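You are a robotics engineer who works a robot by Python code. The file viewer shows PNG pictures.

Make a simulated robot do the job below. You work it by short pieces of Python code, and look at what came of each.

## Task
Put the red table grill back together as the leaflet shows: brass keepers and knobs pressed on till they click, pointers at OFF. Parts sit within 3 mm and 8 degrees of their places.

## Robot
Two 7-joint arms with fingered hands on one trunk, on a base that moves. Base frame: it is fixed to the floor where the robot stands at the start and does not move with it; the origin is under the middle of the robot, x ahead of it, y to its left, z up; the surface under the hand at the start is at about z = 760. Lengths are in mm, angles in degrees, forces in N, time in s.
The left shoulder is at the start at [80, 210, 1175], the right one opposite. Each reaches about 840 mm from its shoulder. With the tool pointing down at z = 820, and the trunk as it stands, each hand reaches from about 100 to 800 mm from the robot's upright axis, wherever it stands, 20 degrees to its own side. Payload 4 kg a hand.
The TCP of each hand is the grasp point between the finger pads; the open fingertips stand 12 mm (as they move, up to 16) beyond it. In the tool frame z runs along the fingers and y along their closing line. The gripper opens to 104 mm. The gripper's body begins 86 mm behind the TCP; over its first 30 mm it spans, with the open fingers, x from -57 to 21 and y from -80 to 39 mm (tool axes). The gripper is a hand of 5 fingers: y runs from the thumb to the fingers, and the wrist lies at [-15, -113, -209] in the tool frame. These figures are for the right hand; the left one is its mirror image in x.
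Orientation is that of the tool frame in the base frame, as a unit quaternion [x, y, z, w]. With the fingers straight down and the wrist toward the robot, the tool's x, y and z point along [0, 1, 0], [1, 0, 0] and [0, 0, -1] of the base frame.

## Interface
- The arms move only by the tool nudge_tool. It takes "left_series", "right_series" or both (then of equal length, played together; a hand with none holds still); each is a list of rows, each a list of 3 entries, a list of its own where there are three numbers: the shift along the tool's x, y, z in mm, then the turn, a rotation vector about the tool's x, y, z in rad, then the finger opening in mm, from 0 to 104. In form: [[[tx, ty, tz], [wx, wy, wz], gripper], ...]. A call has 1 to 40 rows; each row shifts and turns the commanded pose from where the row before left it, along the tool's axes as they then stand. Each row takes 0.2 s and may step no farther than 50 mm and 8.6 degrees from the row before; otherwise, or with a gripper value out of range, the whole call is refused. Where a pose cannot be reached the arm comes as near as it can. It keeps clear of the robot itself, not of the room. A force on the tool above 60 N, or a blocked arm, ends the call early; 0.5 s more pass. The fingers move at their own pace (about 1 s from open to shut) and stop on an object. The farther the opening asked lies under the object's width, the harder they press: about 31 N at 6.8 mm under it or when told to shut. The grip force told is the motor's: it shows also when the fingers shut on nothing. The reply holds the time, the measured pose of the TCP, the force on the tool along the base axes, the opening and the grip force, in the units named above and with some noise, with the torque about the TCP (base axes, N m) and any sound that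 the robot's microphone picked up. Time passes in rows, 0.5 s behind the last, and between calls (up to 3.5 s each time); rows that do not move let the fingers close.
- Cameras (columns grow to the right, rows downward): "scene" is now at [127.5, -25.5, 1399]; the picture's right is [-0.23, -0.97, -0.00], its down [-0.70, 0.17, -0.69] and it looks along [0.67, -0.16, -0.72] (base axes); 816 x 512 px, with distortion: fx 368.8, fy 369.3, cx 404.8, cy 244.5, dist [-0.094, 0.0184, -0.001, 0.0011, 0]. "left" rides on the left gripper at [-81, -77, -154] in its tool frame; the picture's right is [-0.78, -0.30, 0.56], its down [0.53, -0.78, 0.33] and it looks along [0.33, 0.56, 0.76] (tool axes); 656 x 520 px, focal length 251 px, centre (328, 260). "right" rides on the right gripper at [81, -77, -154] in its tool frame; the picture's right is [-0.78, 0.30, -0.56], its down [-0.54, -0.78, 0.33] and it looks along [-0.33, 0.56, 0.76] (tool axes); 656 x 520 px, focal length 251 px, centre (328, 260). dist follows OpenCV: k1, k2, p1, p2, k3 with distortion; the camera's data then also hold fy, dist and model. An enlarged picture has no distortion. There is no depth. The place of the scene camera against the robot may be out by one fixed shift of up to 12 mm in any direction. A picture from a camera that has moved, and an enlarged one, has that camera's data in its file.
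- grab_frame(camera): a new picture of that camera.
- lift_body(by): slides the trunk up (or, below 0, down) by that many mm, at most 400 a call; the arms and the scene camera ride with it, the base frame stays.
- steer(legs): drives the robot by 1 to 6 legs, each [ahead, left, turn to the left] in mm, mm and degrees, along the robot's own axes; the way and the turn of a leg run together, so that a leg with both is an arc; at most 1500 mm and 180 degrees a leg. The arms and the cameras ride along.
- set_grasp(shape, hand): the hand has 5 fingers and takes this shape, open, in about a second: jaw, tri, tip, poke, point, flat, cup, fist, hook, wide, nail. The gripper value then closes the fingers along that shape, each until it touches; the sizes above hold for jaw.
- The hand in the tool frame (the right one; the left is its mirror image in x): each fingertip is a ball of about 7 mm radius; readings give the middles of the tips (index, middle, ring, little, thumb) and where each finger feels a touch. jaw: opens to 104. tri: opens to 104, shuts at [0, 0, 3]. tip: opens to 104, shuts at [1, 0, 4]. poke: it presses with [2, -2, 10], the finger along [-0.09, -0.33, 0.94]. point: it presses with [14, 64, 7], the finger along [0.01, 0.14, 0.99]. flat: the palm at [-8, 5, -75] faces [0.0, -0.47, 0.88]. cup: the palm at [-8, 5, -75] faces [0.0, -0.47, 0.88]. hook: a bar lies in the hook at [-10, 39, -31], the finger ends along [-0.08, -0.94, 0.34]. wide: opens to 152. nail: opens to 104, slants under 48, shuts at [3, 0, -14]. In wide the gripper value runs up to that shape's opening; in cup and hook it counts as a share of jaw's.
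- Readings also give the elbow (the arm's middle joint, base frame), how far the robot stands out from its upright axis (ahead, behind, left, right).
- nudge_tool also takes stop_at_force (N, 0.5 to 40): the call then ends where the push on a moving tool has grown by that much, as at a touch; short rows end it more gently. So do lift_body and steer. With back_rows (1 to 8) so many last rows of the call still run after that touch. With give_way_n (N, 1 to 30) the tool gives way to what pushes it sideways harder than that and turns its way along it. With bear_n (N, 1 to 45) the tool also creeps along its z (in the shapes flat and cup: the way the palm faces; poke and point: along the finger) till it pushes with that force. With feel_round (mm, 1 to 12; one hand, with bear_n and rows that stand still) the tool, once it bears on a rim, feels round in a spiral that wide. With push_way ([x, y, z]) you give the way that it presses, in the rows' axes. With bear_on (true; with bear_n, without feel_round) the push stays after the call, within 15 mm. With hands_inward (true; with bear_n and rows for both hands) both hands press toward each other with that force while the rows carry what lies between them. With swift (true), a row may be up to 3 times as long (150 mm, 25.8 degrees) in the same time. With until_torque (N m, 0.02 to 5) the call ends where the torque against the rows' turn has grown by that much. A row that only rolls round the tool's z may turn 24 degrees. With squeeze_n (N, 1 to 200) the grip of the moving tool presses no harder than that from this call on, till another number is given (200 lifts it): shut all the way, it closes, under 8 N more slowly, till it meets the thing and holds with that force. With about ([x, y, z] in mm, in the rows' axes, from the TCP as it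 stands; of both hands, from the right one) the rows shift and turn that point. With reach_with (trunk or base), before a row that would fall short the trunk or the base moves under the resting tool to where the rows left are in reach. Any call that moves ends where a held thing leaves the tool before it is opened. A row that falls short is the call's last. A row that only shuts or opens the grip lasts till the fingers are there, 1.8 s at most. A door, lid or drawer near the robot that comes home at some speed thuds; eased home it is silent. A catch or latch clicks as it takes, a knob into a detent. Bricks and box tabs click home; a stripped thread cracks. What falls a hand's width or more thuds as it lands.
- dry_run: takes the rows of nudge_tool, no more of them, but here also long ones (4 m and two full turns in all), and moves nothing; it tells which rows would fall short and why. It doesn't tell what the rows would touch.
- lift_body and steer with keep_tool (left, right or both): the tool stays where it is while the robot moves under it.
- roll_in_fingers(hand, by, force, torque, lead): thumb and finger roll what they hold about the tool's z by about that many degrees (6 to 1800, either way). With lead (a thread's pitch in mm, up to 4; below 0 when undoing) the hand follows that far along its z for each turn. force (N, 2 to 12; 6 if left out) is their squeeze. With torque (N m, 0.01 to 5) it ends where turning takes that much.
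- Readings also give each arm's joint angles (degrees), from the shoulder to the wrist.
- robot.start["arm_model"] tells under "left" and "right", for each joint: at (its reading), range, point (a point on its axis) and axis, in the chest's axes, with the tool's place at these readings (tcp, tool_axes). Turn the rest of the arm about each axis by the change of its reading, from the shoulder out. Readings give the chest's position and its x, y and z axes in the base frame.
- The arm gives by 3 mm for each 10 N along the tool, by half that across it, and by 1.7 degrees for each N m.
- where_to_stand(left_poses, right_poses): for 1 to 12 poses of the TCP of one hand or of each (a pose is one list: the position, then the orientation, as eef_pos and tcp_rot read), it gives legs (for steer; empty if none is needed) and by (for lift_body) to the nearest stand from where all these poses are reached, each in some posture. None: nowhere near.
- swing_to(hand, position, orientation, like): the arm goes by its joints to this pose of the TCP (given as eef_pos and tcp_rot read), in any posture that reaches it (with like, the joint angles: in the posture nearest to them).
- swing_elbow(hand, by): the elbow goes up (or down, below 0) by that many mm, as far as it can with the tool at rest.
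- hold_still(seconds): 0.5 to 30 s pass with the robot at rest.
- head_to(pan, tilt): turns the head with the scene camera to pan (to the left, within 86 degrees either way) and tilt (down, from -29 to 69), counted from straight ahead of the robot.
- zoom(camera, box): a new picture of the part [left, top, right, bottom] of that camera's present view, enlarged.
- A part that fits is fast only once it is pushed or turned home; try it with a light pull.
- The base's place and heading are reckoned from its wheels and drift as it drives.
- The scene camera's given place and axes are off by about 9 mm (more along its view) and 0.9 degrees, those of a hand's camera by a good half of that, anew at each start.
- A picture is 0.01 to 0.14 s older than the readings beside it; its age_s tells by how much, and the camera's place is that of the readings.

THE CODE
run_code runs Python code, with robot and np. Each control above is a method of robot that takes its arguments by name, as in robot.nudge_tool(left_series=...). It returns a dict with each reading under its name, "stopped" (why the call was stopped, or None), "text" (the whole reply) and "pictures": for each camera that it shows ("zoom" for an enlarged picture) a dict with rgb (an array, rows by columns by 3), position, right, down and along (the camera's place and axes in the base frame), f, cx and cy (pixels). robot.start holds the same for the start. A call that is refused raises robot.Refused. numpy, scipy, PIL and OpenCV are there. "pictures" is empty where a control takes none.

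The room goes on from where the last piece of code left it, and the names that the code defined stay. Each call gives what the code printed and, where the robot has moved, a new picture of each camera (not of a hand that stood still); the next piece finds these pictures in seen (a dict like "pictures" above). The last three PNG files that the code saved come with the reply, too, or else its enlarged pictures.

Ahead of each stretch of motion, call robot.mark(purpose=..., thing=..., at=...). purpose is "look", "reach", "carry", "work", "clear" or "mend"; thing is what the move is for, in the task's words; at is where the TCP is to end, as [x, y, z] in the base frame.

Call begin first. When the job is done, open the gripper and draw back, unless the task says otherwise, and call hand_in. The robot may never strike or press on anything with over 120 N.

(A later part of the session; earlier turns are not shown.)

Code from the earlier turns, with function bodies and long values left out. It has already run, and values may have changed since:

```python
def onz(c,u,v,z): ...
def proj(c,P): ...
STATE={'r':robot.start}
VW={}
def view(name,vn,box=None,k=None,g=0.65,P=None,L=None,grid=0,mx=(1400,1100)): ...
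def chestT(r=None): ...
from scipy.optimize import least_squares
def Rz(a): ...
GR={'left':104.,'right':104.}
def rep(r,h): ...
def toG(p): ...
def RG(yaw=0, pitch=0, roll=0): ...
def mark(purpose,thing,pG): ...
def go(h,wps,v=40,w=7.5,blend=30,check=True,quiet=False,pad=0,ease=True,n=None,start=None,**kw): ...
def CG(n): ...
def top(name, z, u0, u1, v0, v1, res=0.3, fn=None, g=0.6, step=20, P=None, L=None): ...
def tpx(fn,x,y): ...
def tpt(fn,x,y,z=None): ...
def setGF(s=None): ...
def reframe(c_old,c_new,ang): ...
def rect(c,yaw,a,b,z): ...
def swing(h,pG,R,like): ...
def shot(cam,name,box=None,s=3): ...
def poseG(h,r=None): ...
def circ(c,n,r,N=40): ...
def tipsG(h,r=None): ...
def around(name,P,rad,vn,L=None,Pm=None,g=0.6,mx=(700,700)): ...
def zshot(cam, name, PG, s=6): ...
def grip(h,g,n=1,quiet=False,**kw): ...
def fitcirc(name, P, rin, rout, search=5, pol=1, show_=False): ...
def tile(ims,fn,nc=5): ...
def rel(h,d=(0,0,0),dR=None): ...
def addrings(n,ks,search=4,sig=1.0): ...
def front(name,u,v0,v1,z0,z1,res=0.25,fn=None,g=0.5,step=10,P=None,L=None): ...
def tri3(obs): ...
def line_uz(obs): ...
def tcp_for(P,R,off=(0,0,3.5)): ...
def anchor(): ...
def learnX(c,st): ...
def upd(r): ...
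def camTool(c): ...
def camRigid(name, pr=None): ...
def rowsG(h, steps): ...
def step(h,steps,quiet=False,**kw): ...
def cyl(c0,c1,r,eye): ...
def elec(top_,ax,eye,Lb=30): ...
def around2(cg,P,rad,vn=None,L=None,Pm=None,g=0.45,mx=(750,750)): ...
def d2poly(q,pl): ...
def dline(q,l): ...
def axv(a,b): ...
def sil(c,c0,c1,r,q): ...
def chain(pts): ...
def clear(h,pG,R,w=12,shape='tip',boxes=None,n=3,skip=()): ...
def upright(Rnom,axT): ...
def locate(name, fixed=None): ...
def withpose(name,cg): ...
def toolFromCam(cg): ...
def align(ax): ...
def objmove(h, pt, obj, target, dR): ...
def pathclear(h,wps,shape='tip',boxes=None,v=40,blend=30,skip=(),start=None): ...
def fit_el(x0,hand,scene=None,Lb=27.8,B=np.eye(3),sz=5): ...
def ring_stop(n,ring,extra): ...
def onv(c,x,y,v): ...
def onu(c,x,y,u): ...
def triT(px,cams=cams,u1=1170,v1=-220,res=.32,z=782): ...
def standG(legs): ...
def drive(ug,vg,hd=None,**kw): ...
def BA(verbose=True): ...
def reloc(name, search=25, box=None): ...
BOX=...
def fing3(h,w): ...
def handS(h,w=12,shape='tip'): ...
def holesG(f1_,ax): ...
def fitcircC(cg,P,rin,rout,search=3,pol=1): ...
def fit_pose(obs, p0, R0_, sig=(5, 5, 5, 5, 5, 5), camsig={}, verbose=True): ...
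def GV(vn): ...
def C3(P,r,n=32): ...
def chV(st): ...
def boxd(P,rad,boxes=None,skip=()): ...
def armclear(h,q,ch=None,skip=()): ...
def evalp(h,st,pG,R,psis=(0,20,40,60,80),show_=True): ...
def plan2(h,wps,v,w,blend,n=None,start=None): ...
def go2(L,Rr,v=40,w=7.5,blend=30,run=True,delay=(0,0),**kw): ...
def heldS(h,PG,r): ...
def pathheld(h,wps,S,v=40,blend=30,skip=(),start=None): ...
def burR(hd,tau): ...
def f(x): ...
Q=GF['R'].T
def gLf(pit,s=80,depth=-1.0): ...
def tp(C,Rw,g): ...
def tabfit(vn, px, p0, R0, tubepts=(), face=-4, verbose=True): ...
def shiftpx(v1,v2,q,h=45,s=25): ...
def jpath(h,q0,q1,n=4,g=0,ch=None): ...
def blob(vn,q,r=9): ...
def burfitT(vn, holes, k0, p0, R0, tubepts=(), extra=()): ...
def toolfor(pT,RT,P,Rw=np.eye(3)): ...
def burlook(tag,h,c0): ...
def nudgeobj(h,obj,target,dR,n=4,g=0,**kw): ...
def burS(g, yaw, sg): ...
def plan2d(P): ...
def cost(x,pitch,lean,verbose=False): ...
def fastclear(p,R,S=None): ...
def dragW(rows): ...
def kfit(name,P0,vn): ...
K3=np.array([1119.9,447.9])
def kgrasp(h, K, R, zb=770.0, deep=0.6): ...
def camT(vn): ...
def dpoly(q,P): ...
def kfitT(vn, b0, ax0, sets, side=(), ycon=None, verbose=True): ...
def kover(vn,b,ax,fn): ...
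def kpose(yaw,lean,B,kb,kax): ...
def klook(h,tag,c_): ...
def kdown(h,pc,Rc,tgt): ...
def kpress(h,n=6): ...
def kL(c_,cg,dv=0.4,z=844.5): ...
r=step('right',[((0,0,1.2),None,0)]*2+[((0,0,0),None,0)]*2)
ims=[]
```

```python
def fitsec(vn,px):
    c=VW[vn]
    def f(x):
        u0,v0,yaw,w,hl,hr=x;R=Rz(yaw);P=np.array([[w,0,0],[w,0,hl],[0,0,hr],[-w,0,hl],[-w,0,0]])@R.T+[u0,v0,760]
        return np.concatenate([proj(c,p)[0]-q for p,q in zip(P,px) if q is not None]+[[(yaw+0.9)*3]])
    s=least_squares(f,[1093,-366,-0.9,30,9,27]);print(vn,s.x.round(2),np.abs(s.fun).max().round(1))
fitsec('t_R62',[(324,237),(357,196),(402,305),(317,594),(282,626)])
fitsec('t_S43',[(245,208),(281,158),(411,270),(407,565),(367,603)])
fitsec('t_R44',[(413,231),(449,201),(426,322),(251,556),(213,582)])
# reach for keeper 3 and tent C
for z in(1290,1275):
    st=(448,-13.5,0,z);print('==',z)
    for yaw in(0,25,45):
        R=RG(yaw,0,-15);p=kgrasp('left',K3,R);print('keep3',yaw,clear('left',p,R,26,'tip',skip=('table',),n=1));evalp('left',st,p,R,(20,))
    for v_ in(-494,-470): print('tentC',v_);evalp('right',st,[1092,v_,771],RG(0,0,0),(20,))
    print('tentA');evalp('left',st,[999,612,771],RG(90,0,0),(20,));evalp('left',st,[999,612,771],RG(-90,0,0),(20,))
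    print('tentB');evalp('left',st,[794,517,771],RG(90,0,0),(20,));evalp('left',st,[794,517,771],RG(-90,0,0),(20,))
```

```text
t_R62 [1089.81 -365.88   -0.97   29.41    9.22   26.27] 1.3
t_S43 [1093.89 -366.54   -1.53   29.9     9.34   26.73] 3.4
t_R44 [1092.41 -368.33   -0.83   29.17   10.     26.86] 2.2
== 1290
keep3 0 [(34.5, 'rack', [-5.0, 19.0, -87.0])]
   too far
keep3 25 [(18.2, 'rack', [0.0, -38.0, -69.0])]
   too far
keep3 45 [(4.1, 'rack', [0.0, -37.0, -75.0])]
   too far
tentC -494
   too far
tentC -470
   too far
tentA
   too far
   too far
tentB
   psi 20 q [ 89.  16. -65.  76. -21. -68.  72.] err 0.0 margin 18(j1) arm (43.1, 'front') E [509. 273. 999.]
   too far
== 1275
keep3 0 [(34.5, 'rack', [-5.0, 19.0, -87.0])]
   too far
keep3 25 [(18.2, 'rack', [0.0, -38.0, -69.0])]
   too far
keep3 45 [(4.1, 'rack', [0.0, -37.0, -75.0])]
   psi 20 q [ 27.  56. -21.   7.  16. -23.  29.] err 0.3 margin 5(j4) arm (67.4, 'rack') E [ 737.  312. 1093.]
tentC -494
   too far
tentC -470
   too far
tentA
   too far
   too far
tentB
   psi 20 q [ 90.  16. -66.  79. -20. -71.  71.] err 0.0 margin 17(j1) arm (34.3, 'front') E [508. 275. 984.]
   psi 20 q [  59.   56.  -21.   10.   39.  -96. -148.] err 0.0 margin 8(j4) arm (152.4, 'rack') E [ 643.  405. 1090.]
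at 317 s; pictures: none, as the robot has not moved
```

```python
BOX.pop('keep2',None);BOX['k0']=([796,-7,844],[810.5,7.5,862.5])
parkR=[890,-395,1175];RparkR=RG(5,8,15)
mark('clear','brass keeper',parkR)
r=grip('right',20,quiet=True,squeeze_n=12)
pR,RR_=rel('right')
W=[(pR+[-3,0,22],RR_,20),(pR+[-14,-3,55],RR_,22),([805,-120,985],RG(-60,0,15),30),([860,-300,1100],RG(-15,5,15),40),(parkR,RparkR,40)]
print(pathclear('right',W,'tip',skip=('k0','tab'),blend=20))
r=go('right',W,v=42,w=8,blend=20)
RK3=RG(10,0,-15);pK3=kgrasp('left',K3,RK3);print(clear('left',pK3,RK3,26,'tip',skip=('table',)))
st=(448,135,0,1305);evalp('left',st,pK3,RK3,(0,25));evalp('left',st,[999,612,771],RG(90,0,0),(0,25));evalp('left',st,[794,517,771],RG(-90,0,0),(0,25))
st=(448,135,0,1430);evalp('left',st,[803,130,858],RG(88,0,-15),(0,25))
zshot('scene','S83',np.array([[780,160,845],[830,-190,870]]),6);top(CG('S83'),862.5,770,835,-195,160,res=0.26,fn='b',g=0.45,step=10)
```

```text
((4.8, 'el0', [2.0, 24.0, -12.0]), [799.0, -1.0, 860.0])
right t 323.0 stop: None | tcp [ 889.39 -394.86 1176.6 ] F [-0.7, 0.2, -0.2] T [0.0, 0.02, 0.03] w 35.7 gf 0.0 elbow [ 615.41 -299.65 1154.1 ] q [41.2, 27.0, 8.0, 102.4, 41.9, -104.8, -30.0]
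   extra {"right joints allow a turn about the tool's z of": [80.0, -160.0]}
[(29.0, 'rack', [0.0, -38.0, -69.0]), (182.1, 'leaf22', [-86.0, -86.0, -166.0]), (182.3, 'leaf21', [-86.0, -86.0, -166.0])]
   psi 0 q [ 18.  52.  -0.   8.  37. -28. -30.] err 0.3 margin 6(j4) arm (93.3, 'rack') E [ 739.  415. 1104.]
   psi 25 q [ 20.  52. -26.   8.  59. -27. -28.] err 0.3 margin 6(j4) arm (93.3, 'rack') E [ 736.  432. 1108.]
   psi 0 q [ 18.  45.  -0.  22. -41. -61.  90.] err 0.1 margin 20(j4) arm (101.8, 'rack') E [ 714.  410. 1079.]
   psi 25 q [ 25.  46. -29.  22. -18. -63.  95.] err 0.0 margin 20(j4) arm (101.8, 'rack') E [ 708.  442. 1085.]
   psi 0 q [  45.   24.   -0.   54.   26. -105. -134.] err 0.0 margin 10(j6) arm (116.8, 'rack') E [ 598.  420. 1022.]
   psi 25 q [  69.   28.  -44.   54.   50.  -98. -125.] err 0.0 margin 17(j6) arm (146.9, 'rack') E [ 559.  473. 1033.]
   psi 0 q [-58.  23.   0.  46. -31. -94. 156.] err 0.0 margin 16(j7) arm (118.4, 'back2') E [ 579.  263. 1146.]
   psi 25 q [-37.  27. -42.  46.  -7. -98. 165.] err 0.0 margin 7(j7) arm (118.4, 'back2') E [ 632.  285. 1155.]
at 323 s; pictures: scene, right, b.png
```

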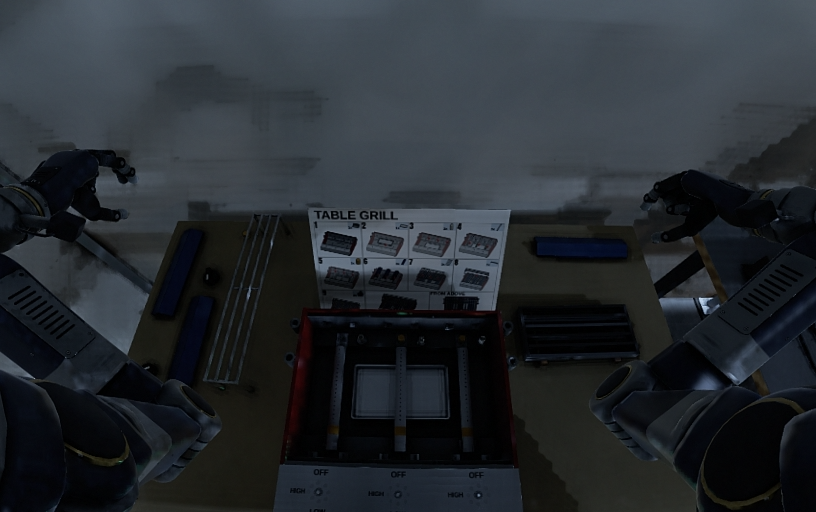

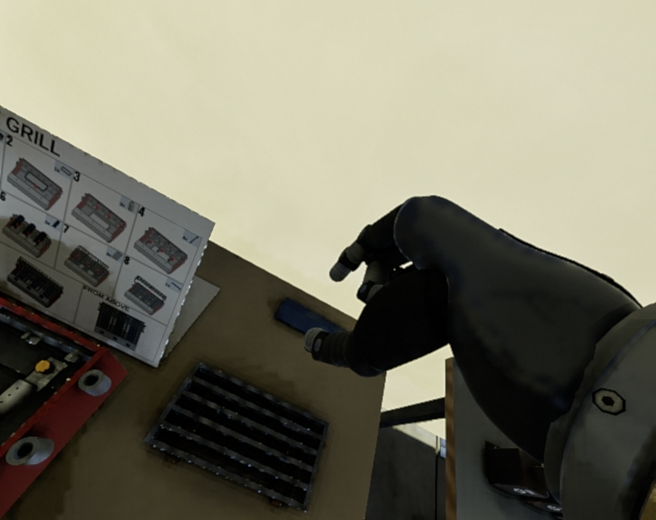

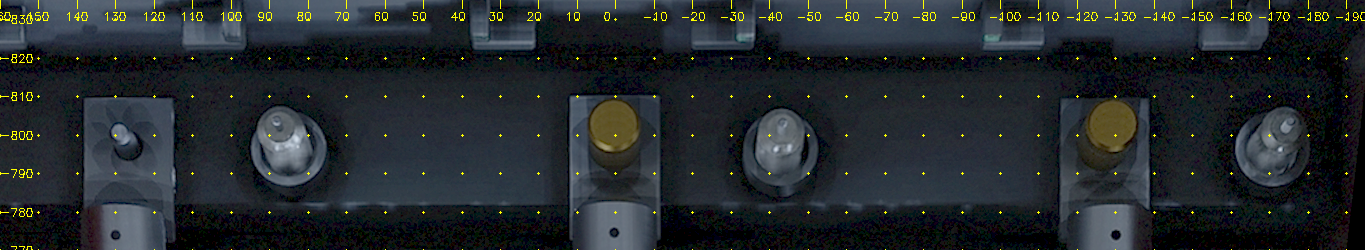

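```python
RK3=RG(15,0,-15);pK3=kgrasp('left',K3,RK3)
mark('reach','brass keeper',pK3)
r=drive(448,135)
r=upd(robot.lift_body(by=-138));print(toG(chestT()[0]),r['stopped'])
reloc('S84')
r=upd(robot.set_grasp(shape='tip',hand='left'));GR['left']=104
RK3=RG(15,0,-15);pK3=kgrasp('left',K3,RK3,zb=771.5)
W=[([1075,480,900],RG(12,5,-13),40),(pK3+[-3,3,70],RK3,28),(pK3+[0,0,32],RK3,28)]
print(pathclear('left',W,'tip'))
r=go('left',W,v=34,blend=25)
shot('left','L85',[266,210,446,390],6)
cg=withpose('L85',camRigid('L85'))
around2(cg,[*K3,775],40,'a',L=cyl([*K3,760],[*K3,778],7,cg['position']),g=0.5,mx=(1000,1000))
shot('left','L85w',None,2)
```

```text
drove [ -0.2 148.5   0.2] None at [447.76 134.88   0.  ] 0.020654334535842978 None
[ 449.5   135.31 1293.  ] None
reloc 36 marks; median px 0.11 robot [446.8 133.2   0. ] drift [-0.9 -1.5  0. ] 0.02
((21.9, 'rack', [0.0, -37.0, -38.0]), [1120.0, 449.0, 807.0])
left t 331.4 stop: None | tcp [1119.56  447.93  806.5 ] F [-0.2, -0.1, -0.4] T [-0.02, 0.01, 0.02] w 29.1 gf 7.7 elbow [ 702.33  412.65 1057.5 ] q [20.4, 42.7, -9.7, 33.6, 25.8, -39.6, -5.7]
   extra {"left joints allow a turn about the tool's z of": [30.0, -60.0]}
at 331 s; pictures: scene, right, left, a.png
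```

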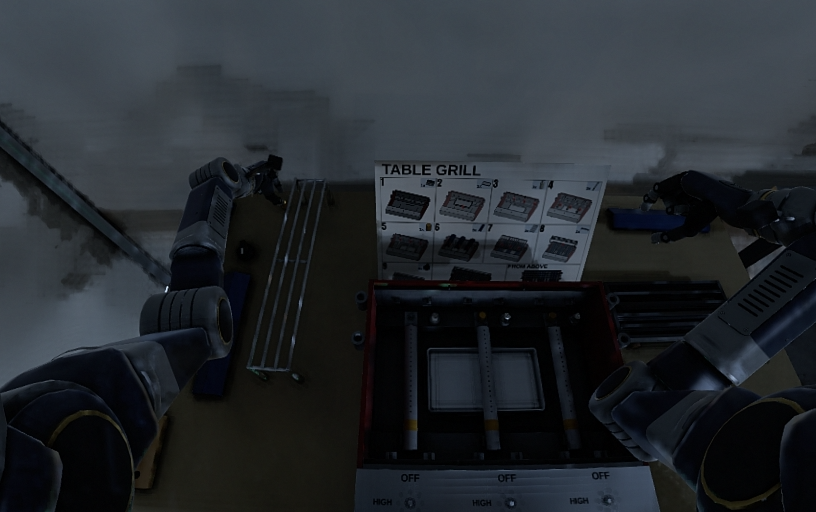

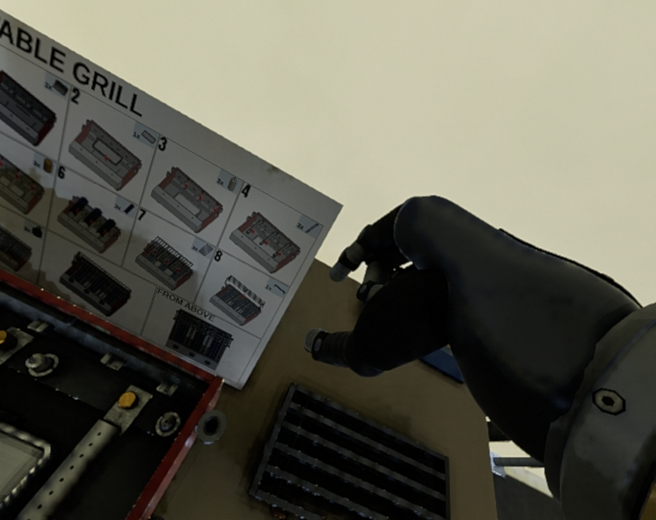

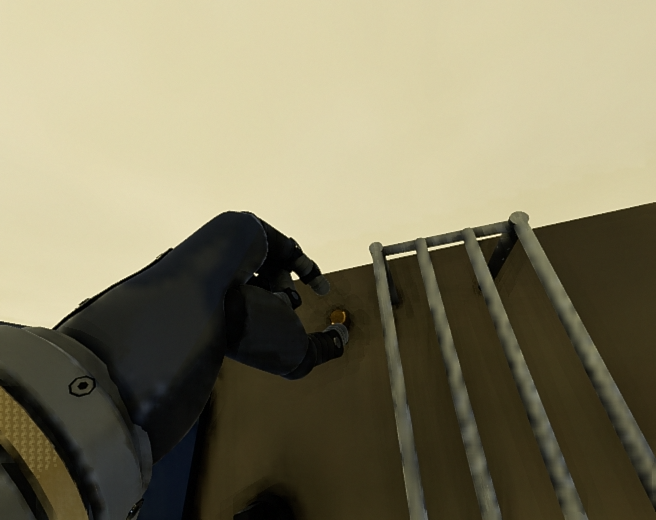

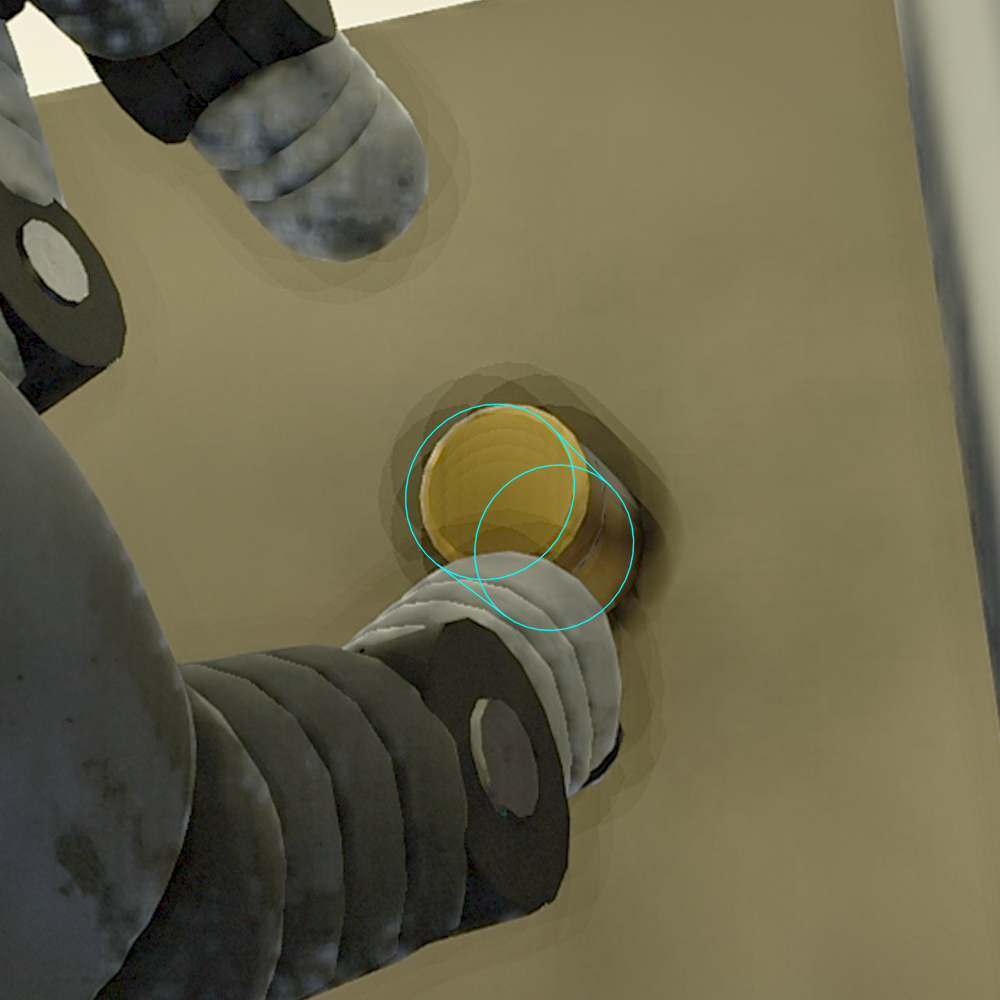

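```python
print(STATE['r']['left_fingertips'])
Kt=onz(VW['a'],502,487,778);print(Kt)
pK3=kgrasp('left',Kt,RK3,zb=771.3,deep=0.4)+Q@RK3@[0,0.8,0];pL,RL=poseG('left');d=pK3-pL;print(d)
r=step('left',[(d*[.5,.5,.2],None,27),(d*[.4,.4,.35],None,26),(d*[.1,.1,.3],None,25),(d*[0,0,.15],None,24)])
r=grip('left',0,squeeze_n=6);print(tipsG('left')[[0,4]])
shot('left','L86',[266,240,396,370],6);cg=withpose('L86',camRigid('L86'));around2(cg,[*Kt[:2],772],28,'a',g=0.5,mx=(1000,1000));box86=VW['a']['box'];pL0,RL0=poseG('left')
mark('carry','brass keeper',[802,130,858])
r=step('left',[((0,0,6),None,0),((-1,1,14),None,0),((-2,2,16),None,0)])
shot('left','L87',[266,240,396,370],6);view(CG('L87'),'b',box86,g=0.5,mx=(1000,1000))
```

```text
[[-1.1, 17.5, 2.7], [9.1, -3.2, -48.4], [24.8, -6.8, -56.2], [36.1, -8.3, -62.5], [-1.1, -19.1, 2.1]]
[1119.97  446.79  778.  ]
[  0.93  -0.01 -32.05]
left t 333.0 stop: None | tcp [1120.46  447.63  774.4 ] F [0.0, 0.3, -0.6] T [0.0, -0.01, -0.01] w 25.2 gf 0.0 elbow [ 715.9   411.04 1068.2 ] q [19.0, 45.4, -8.5, 22.8, 30.1, -32.2, -11.7]
   extra {"left joints allow a turn about the tool's z of": [0.0, 0.0]}
left t 334.9 stop: None | tcp [1120.65  447.68  774.1 ] F [-0.9, -0.4, -0.5] T [0.0, 0.02, -0.01] w 14.4 gf 2.5 elbow [ 715.9   411.04 1068.2 ] q [19.0, 45.5, -8.4, 22.6, 30.2, -32.1, -11.7]
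   extra {'left_mean force': [-0.06, -0.02, -0.06], 'left_touch': [[0.1, 6.7, 1.5], None, None, None, [0.7, -5.5, 1.4]], 'right_mean force': [0.33, -0.01, -0.02], "left joints allow a turn about the tool's z of": [0.0, 0.0]}
   tips [[-1.2, 11.8, 3.2], [8.3, -3.7, -54.1], [24.5, -5.8, -62.2], [36.0, -6.2, -67.1], [1.1, -11.8, 1.5]]
[[1132.57  448.74  771.33]
 [1109.06  445.36  772.36]]
left t 335.9 stop: None | tcp [1116.96  451.82  809.3 ] F [-0.2, -0.5, -1.0] T [0.0, -0.01, 0.0] w 14.4 gf 3.2 elbow [ 701.07  413.16 1055.6 ] q [20.8, 42.3, -9.5, 35.1, 25.3, -40.6, -5.6]
   extra {'left_touch': [[0.4, 7.4, 1.4], None, None, None, [1.2, -6.3, 1.6]], "left joints allow a turn about the tool's z of": [30.0, -60.0]}
at 336 s; pictures: scene, left, a.png, b.png
```

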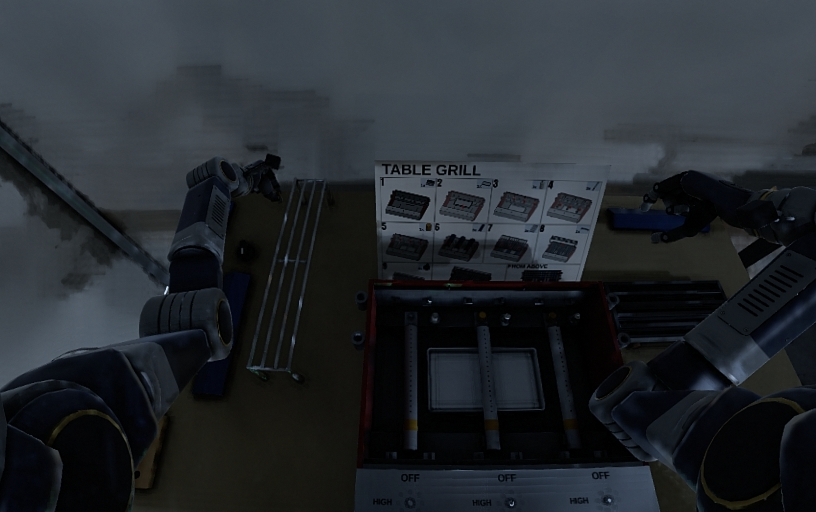

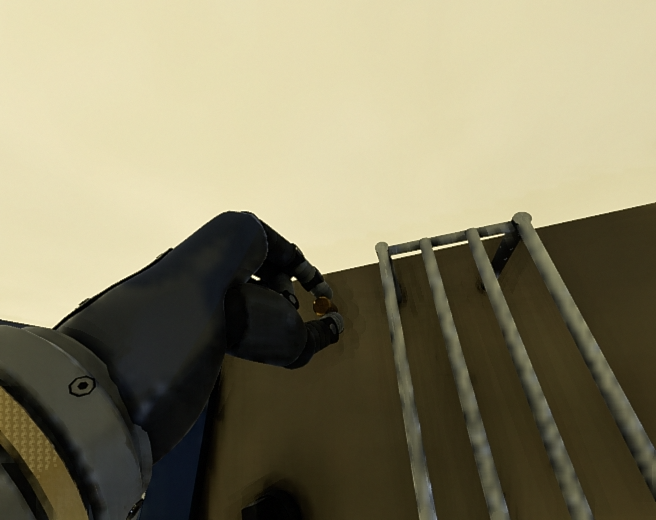

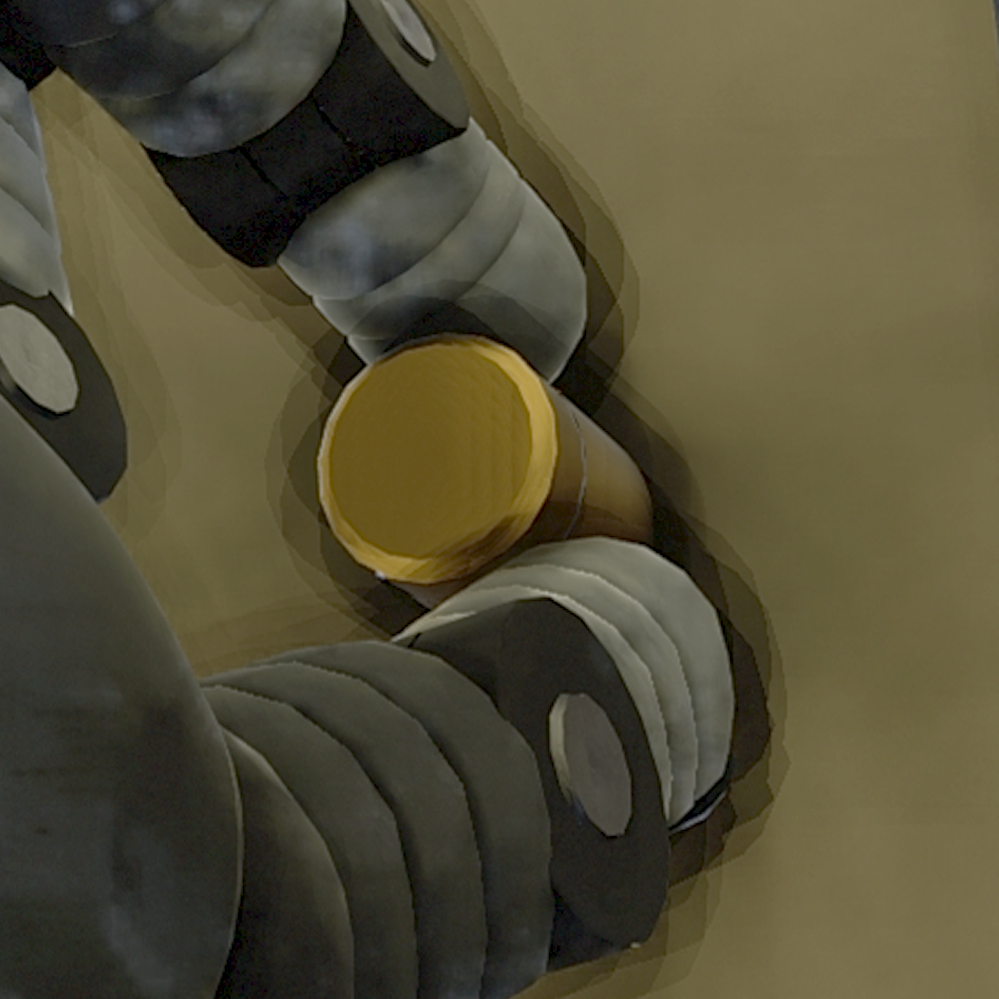

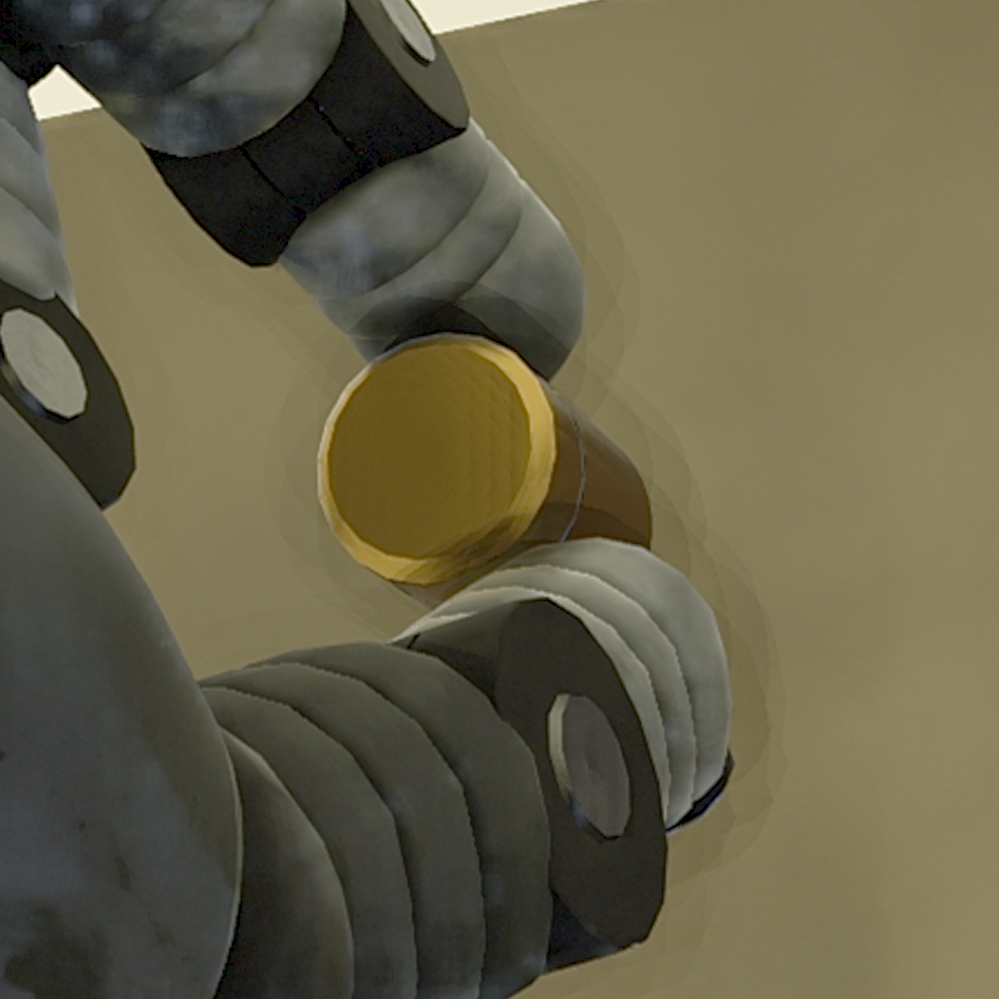

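```python
Kt2=onz(VW['a'],430,452,778);kb=RL0.T@(np.array([*Kt2[:2],760])-pL0);kax=RL0.T@[0,0,1.];print(Kt2,kb,kax)
kb,kax=kfitT('b',kb,kax,{(18,6):[(328,470),(355,388),(440,342),(505,373),(529,440),(505,515),(420,557),(352,530)],(17,7):[(317,470),(555,445),(530,525),(420,585),(350,550)],(12,7):[(580,435),(583,490),(563,540)],(0,7):[(652,520),(646,490),(651,548)]},side=[(590,417),(625,456),(410,595)])
r=upd(robot.lift_body(by=138));rep(r,'left')
ph,Rh=kpose(88,-15,[799.5,130,868],kb,kax)
W=[([950,390,975],RG(35,0,-15),0),([800,230,968],RG(68,0,-15),0),(ph+[-9,6,36],Rh,0),(ph,Rh,0)]
SK=np.array([[*(kb+kax*h_),8] for h_ in(5,13)])
print(pathclear('left',W,'tip',blend=22),pathheld('left',W,SK,blend=22))
print(robot.dry_run(left_series=plan2('left',W,28,5.5,22))['text'][:300])
```

```text
[1121.22  448.65  778.  ] [ 4.4   0.78 13.42] [-0.26  0.   -0.97]
bottom [ 4.04  1.09 13.38] axis [-0.24 -0.01 -0.97] mid [1.65 0.98 3.67] tilt change [1.2 0.7] rms 1.08
left t 338.1 stop: None | tcp [1117.92  450.82  947.4 ] F [-0.9, -0.2, -0.1] T [-0.02, -0.01, 0.02] w 14.4 gf 2.7 elbow [ 701.42  415.51 1197.6 ] q [21.4, 42.4, -11.1, 35.1, 26.3, -40.5, -5.2]
   extra {'left_touch': [[0.1, 7.7, 2.2], None, None, None, [1.0, -6.1, 1.8]]}
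((7.0, 'wallL', [-0.0, 11.0, 4.0]), [795.0, 173.0, 938.0]) ((5.0, 'wallL'), [796.0, 185.0, 944.0])
every row is in reach
left fingertips at the last pose, as now bent (base frame): [[806.0, -161.0, 880.0], [781.0, -170.0, 933.0], [763.0, -167.0, 937.0], [751.0, -165.0, 939.0], [799.0, -184.0, 881.0]]
at 338 s; pictures: scene, right, left
```

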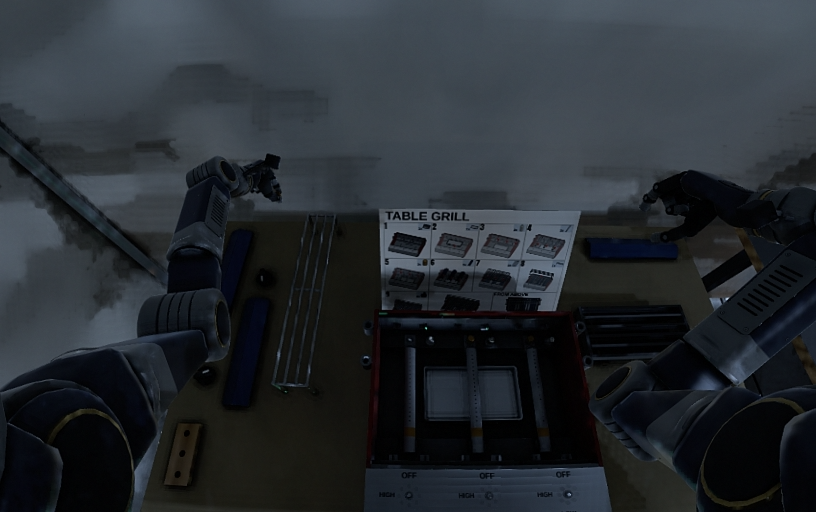

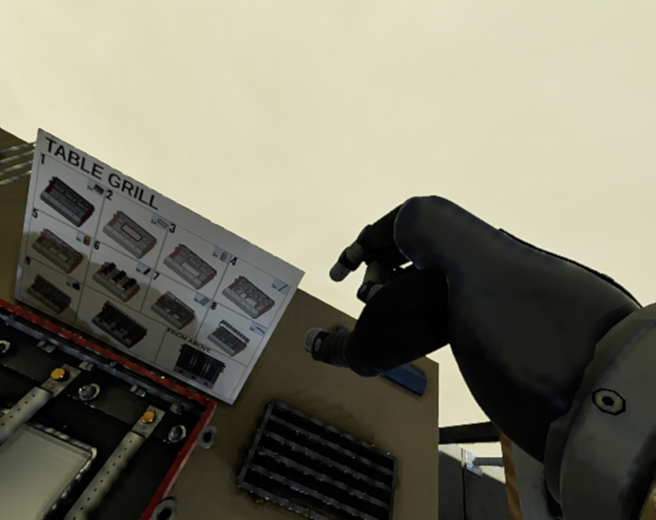

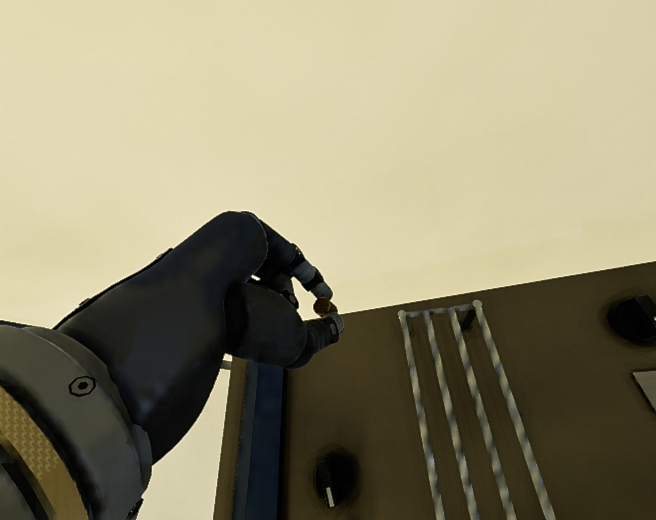

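```python
W=[([950,390,975],RG(35,0,-15),0),([820,250,972],RG(62,0,-15),0),([786,140,962],RG(82,0,-15),0),(ph+[-9,0,30],Rh,0),(ph,Rh,0)]
print(pathclear('left',W,'tip',blend=20),pathheld('left',W,SK,blend=20))
r=go('left',W,v=26,w=5,blend=20)
if r['stopped'] is None: pc,Rc=klook('left','88',130)
```

```text
((10.5, 'brk130_1', [-1.0, 15.0, -4.0]), [800.0, 129.0, 882.0]) ((10.4, 'bur130'), [800.0, 129.0, 882.0])
left t 344.0 stop: None | tcp [802.9  128.23 883.8 ] F [0.1, 1.0, 0.7] T [-0.02, 0.03, 0.01] w 11.1 gf 2.4 elbow [ 622.65  292.26 1150.2 ] q [-34.8, 24.3, -39.2, 53.7, -9.6, -102.8, 161.0]
   extra {'left_touch': [[0.0, 7.2, 2.9], None, None, None, [1.7, -6.6, 1.5]], "left joints allow a turn about the tool's z of": [120.0, -20.0]}
locate L88 5 pts, shift [-1.21 -0.93 -0.28 -0.14 -0.07  0.17] med res 0.35 max 1.2
tool [801.18 127.01 883.52] keeper [800.37 127.95 869.56] [0.01 0.   1.  ]
at 344 s; pictures: scene, left, a.png
```

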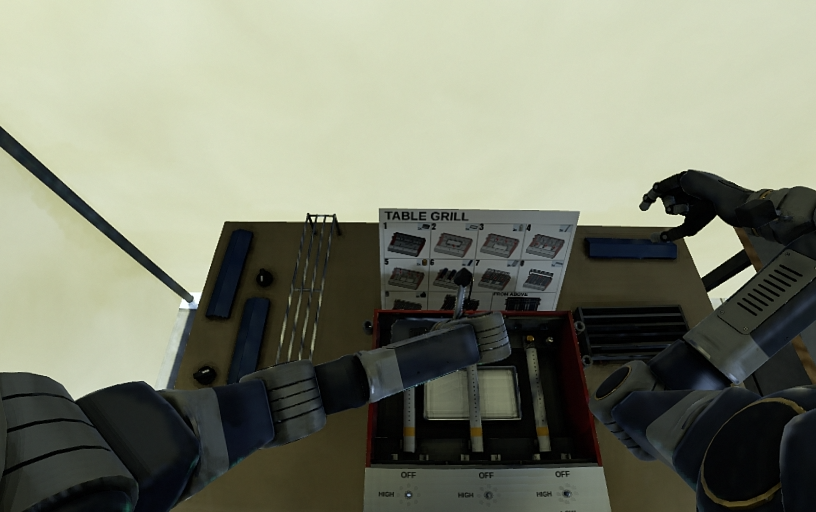

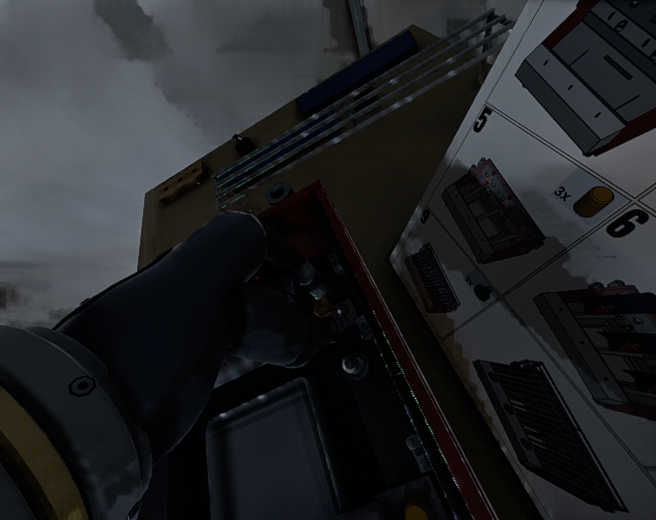

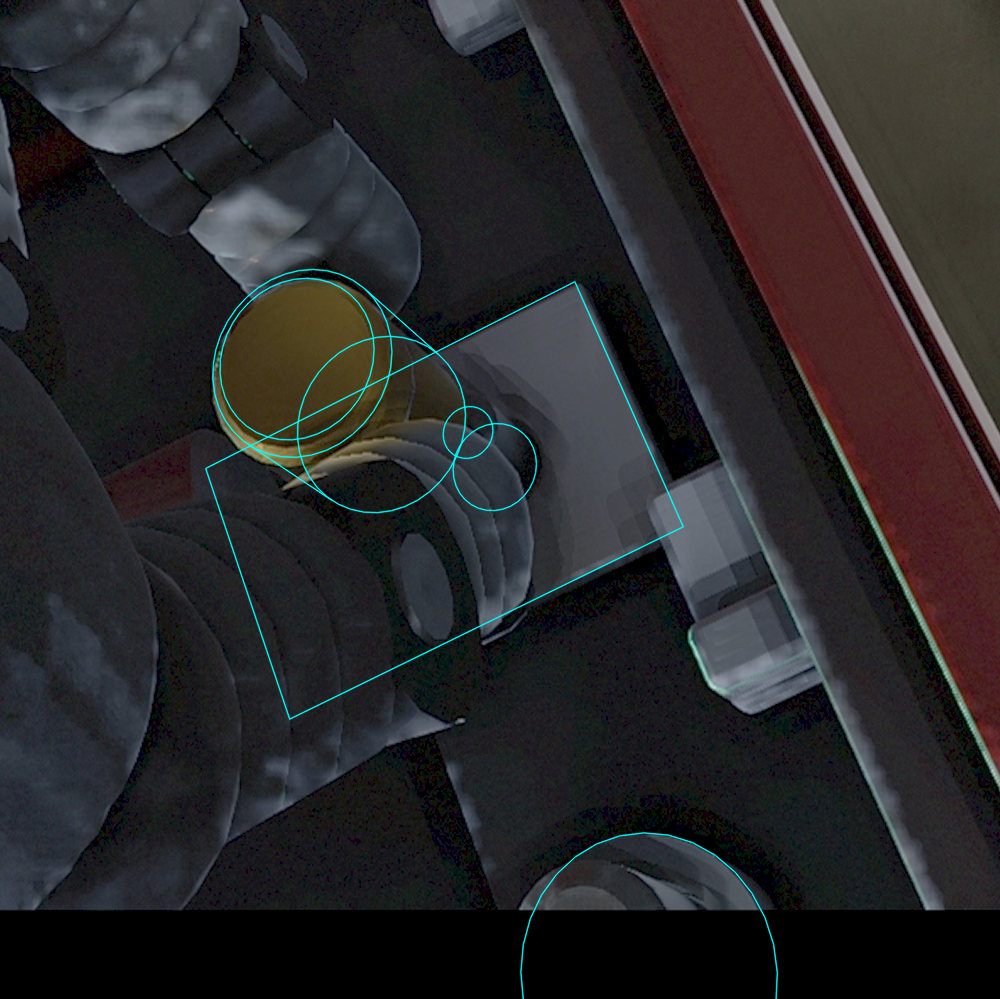

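```python
import inspect
print(poseG('left')); print(pc,Rc); print(kb,kax,kL)
```

```text
(array([802.9 , 128.23, 883.8 ]), array([[-0.97,  0.03,  0.23],
       [ 0.03,  1.  , -0.02],
       [-0.23, -0.01, -0.97]]))
[801.18 127.01 883.52] [[-0.97  0.03  0.23]
 [ 0.03  1.   -0.02]
 [-0.23 -0.01 -0.97]]
[ 4.04  1.09 13.38] [-0.24 -0.01 -0.97] <function kL at 0x7ff633fcca40>
at 344 s; pictures: none, as the robot has not moved
```

```python
r,zb=kdown('left',pc,Rc,[803.4,130.7])
```

```text
left t 346.6 stop: None | tcp [804.64 131.64 858.8 ] F [0.3, 1.0, -0.7] T [0.02, 0.0, 0.01] w 11.3 gf 2.8 elbow [ 627.24  287.41 1150.9 ] q [-36.4, 25.1, -38.7, 47.5, -8.8, -97.8, 162.5]
   extra {'left_touch': [[0.9, 7.3, 2.7], None, None, None, [1.3, -5.9, 1.3]], "left joints allow a turn about the tool's z of": [110.0, -20.0]}
bottom at 844.5573121098739 None
at 347 s; pictures: scene, left
```

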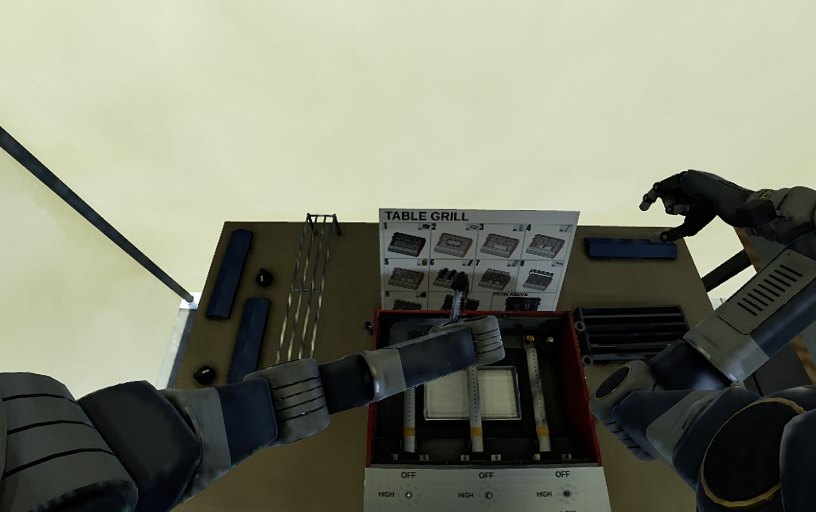

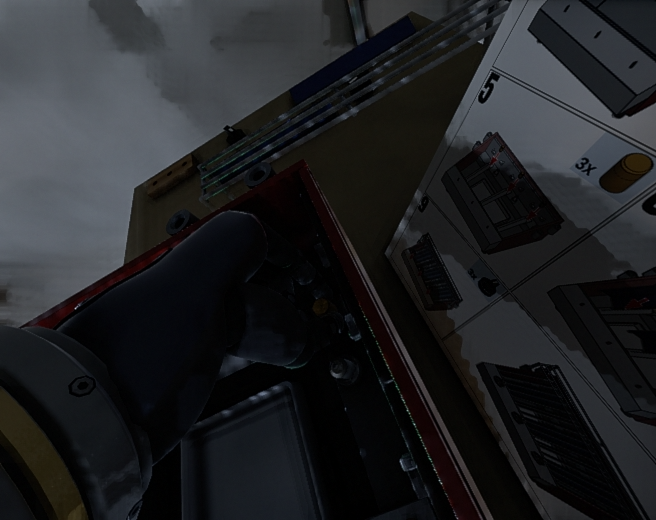

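```python
pc,Rc=klook('left','89',130)
```

```text
locate L89 3 pts, shift [-0.59 -1.17 -0.24 -0.04 -0.    0.1 ] med res 0.29 max 1.2
tool [803.93 130.39 858.55] keeper [803.15 131.35 844.59] [ 0.01 -0.    1.  ]
at 347 s; pictures: a.png
```

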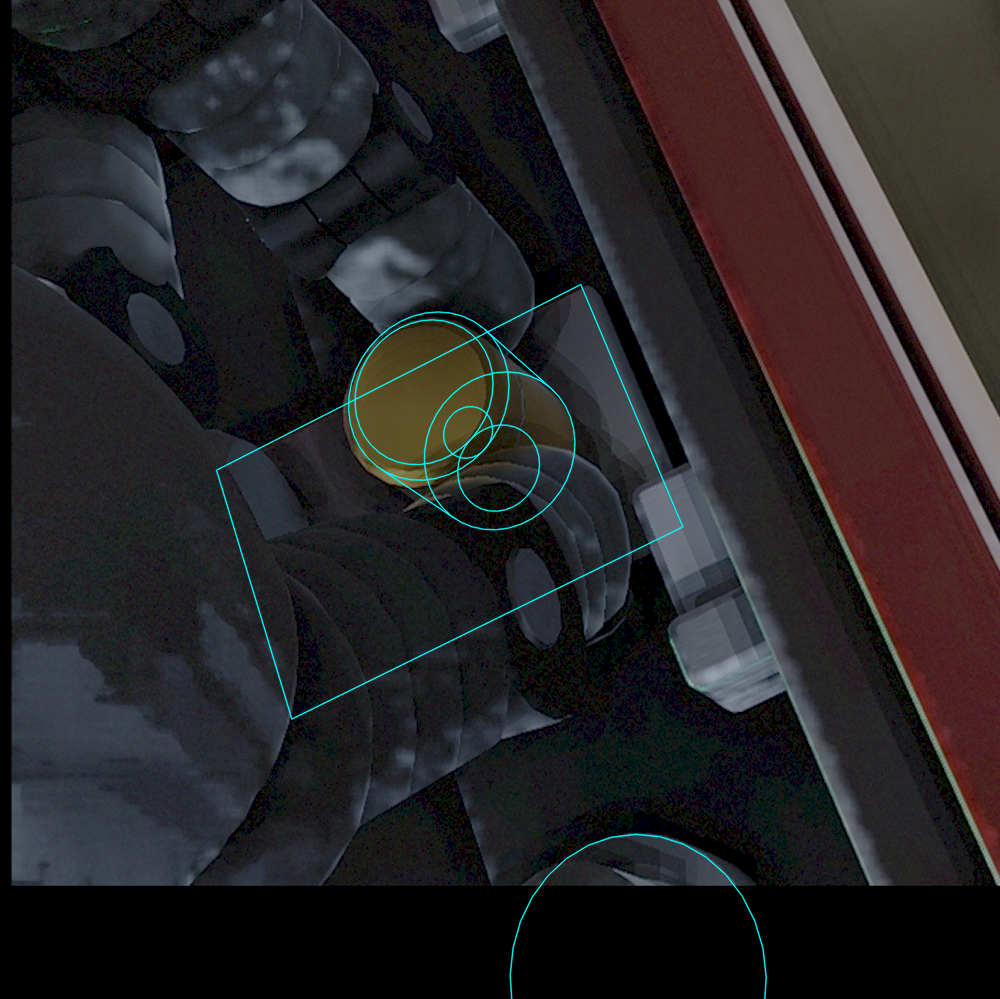

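```python
r=kpress('left')
```

```text
left t 348.9 stop: None | tcp [810.55 130.63 852.2 ] F [11.4, -0.7, 2.2] T [-0.01, 0.04, -0.06] w 6.7 gf 0.0 elbow [ 626.8   285.04 1154.9 ] q [-37.0, 25.8, -38.5, 45.4, -8.7, -96.2, 163.0]
   extra {"left joints allow a turn about the tool's z of": [110.0, -20.0]}
HEARD None
at 349 s; pictures: scene, left
```

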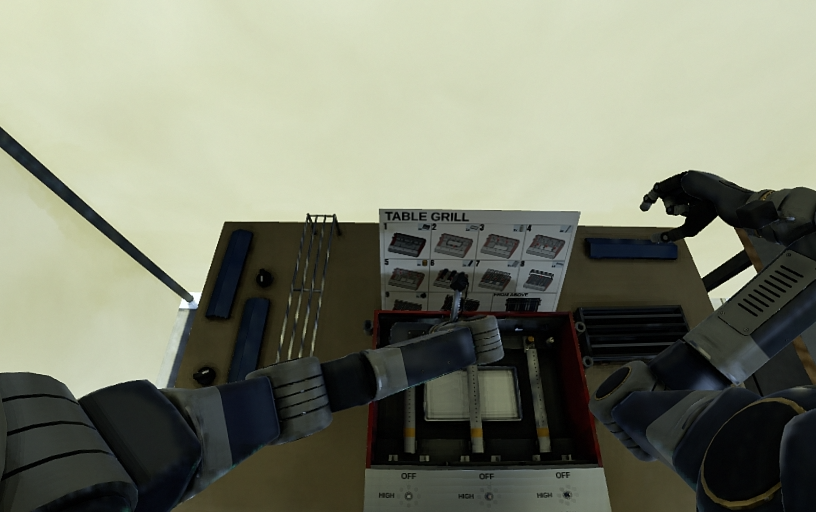

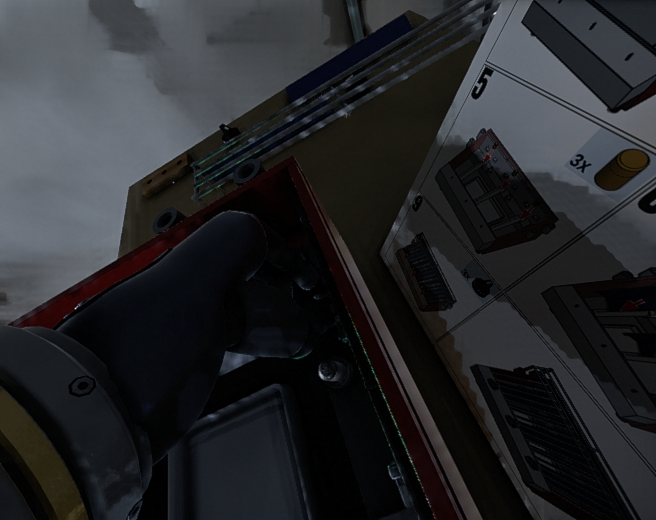

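```python
print(r['text'])
pc,Rc=klook('left','90',130)
print(tipsG('left'))
```

```text
clock: 348.9
left_eef_pos: [810.5, -171.6, 852.2]
left_tcp_rot: [0.132, 0.984, -0.022, 0.119]
left_contact_force: [11.4, -0.7, 2.2]
left_wrist_torque: [-0.01, 0.04, -0.06]
left_grip_width: 6.7
left_gripper_force: 0.0
left_shape: tip
left_fingertips: [[-3.3, 4.0, 2.5], [9.0, -2.2, -57.8], [25.3, -4.9, -65.0], [36.8, -5.4, -69.6], [-7.9, 1.0, -0.8]]
left_joint angles: [-37.0, 25.8, -38.5, 45.4, -8.7, -96.2, 163.0]
left_elbow: [668.9, 22.2, 1154.9]
right_eef_pos: [799.3, -555.7, 1176.6]
right_tcp_rot: [0.745, 0.651, 0.145, -0.033]
right_contact_force: [-0.7, -0.4, 0.3]
right_wrist_torque: [0.02, 0.0, -0.02]
right_grip_width: 35.7
right_gripper_force: 0.0
right_shape: tip
right_fingertips: [[0.5, 27.0, 3.6], [-9.6, -3.6, -46.7], [-24.5, -7.5, -55.2], [-36.4, -8.3, -61.8], [0.4, -26.9, 4.3]]
right_joint angles: [41.2, 26.8, 8.1, 102.5, 42.1, -104.9, -29.8]
right_elbow: [554.0, -401.0, 1154.9]
left joints allow a turn about the tool's z of: [110.0, -20.0]
trunk travel left (down, up): [-805.0, 35.0]
robot x, y, heading: [458.1, -82.3, -13.8]
stands out: [490.0, 270.0, 299.0, 517.0]
chest position: [462.7, -83.6, 1429.9]
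chest axes: [[0.9707, -0.2403, -0.0034], [0.2403, 0.9707, 0.0008], [0.0031, -0.0016, 1.0]]
head pan, tilt: [0.1, 58.0]
locate L90 3 pts, shift [-0.97 -0.47 -0.16  0.01 -0.05  0.1 ] med res 0.3 max 1.0
tool [809.41 130.27 852.12] keeper [808.7  131.22 838.15] [0. 0. 1.]
[[814.46 134.5  850.52]
 [787.91 129.68 906.17]
 [770.29 127.5  909.28]
 [758.02 127.35 911.  ]
 [818.05 131.45 854.86]]
at 349 s; pictures: a.png
```

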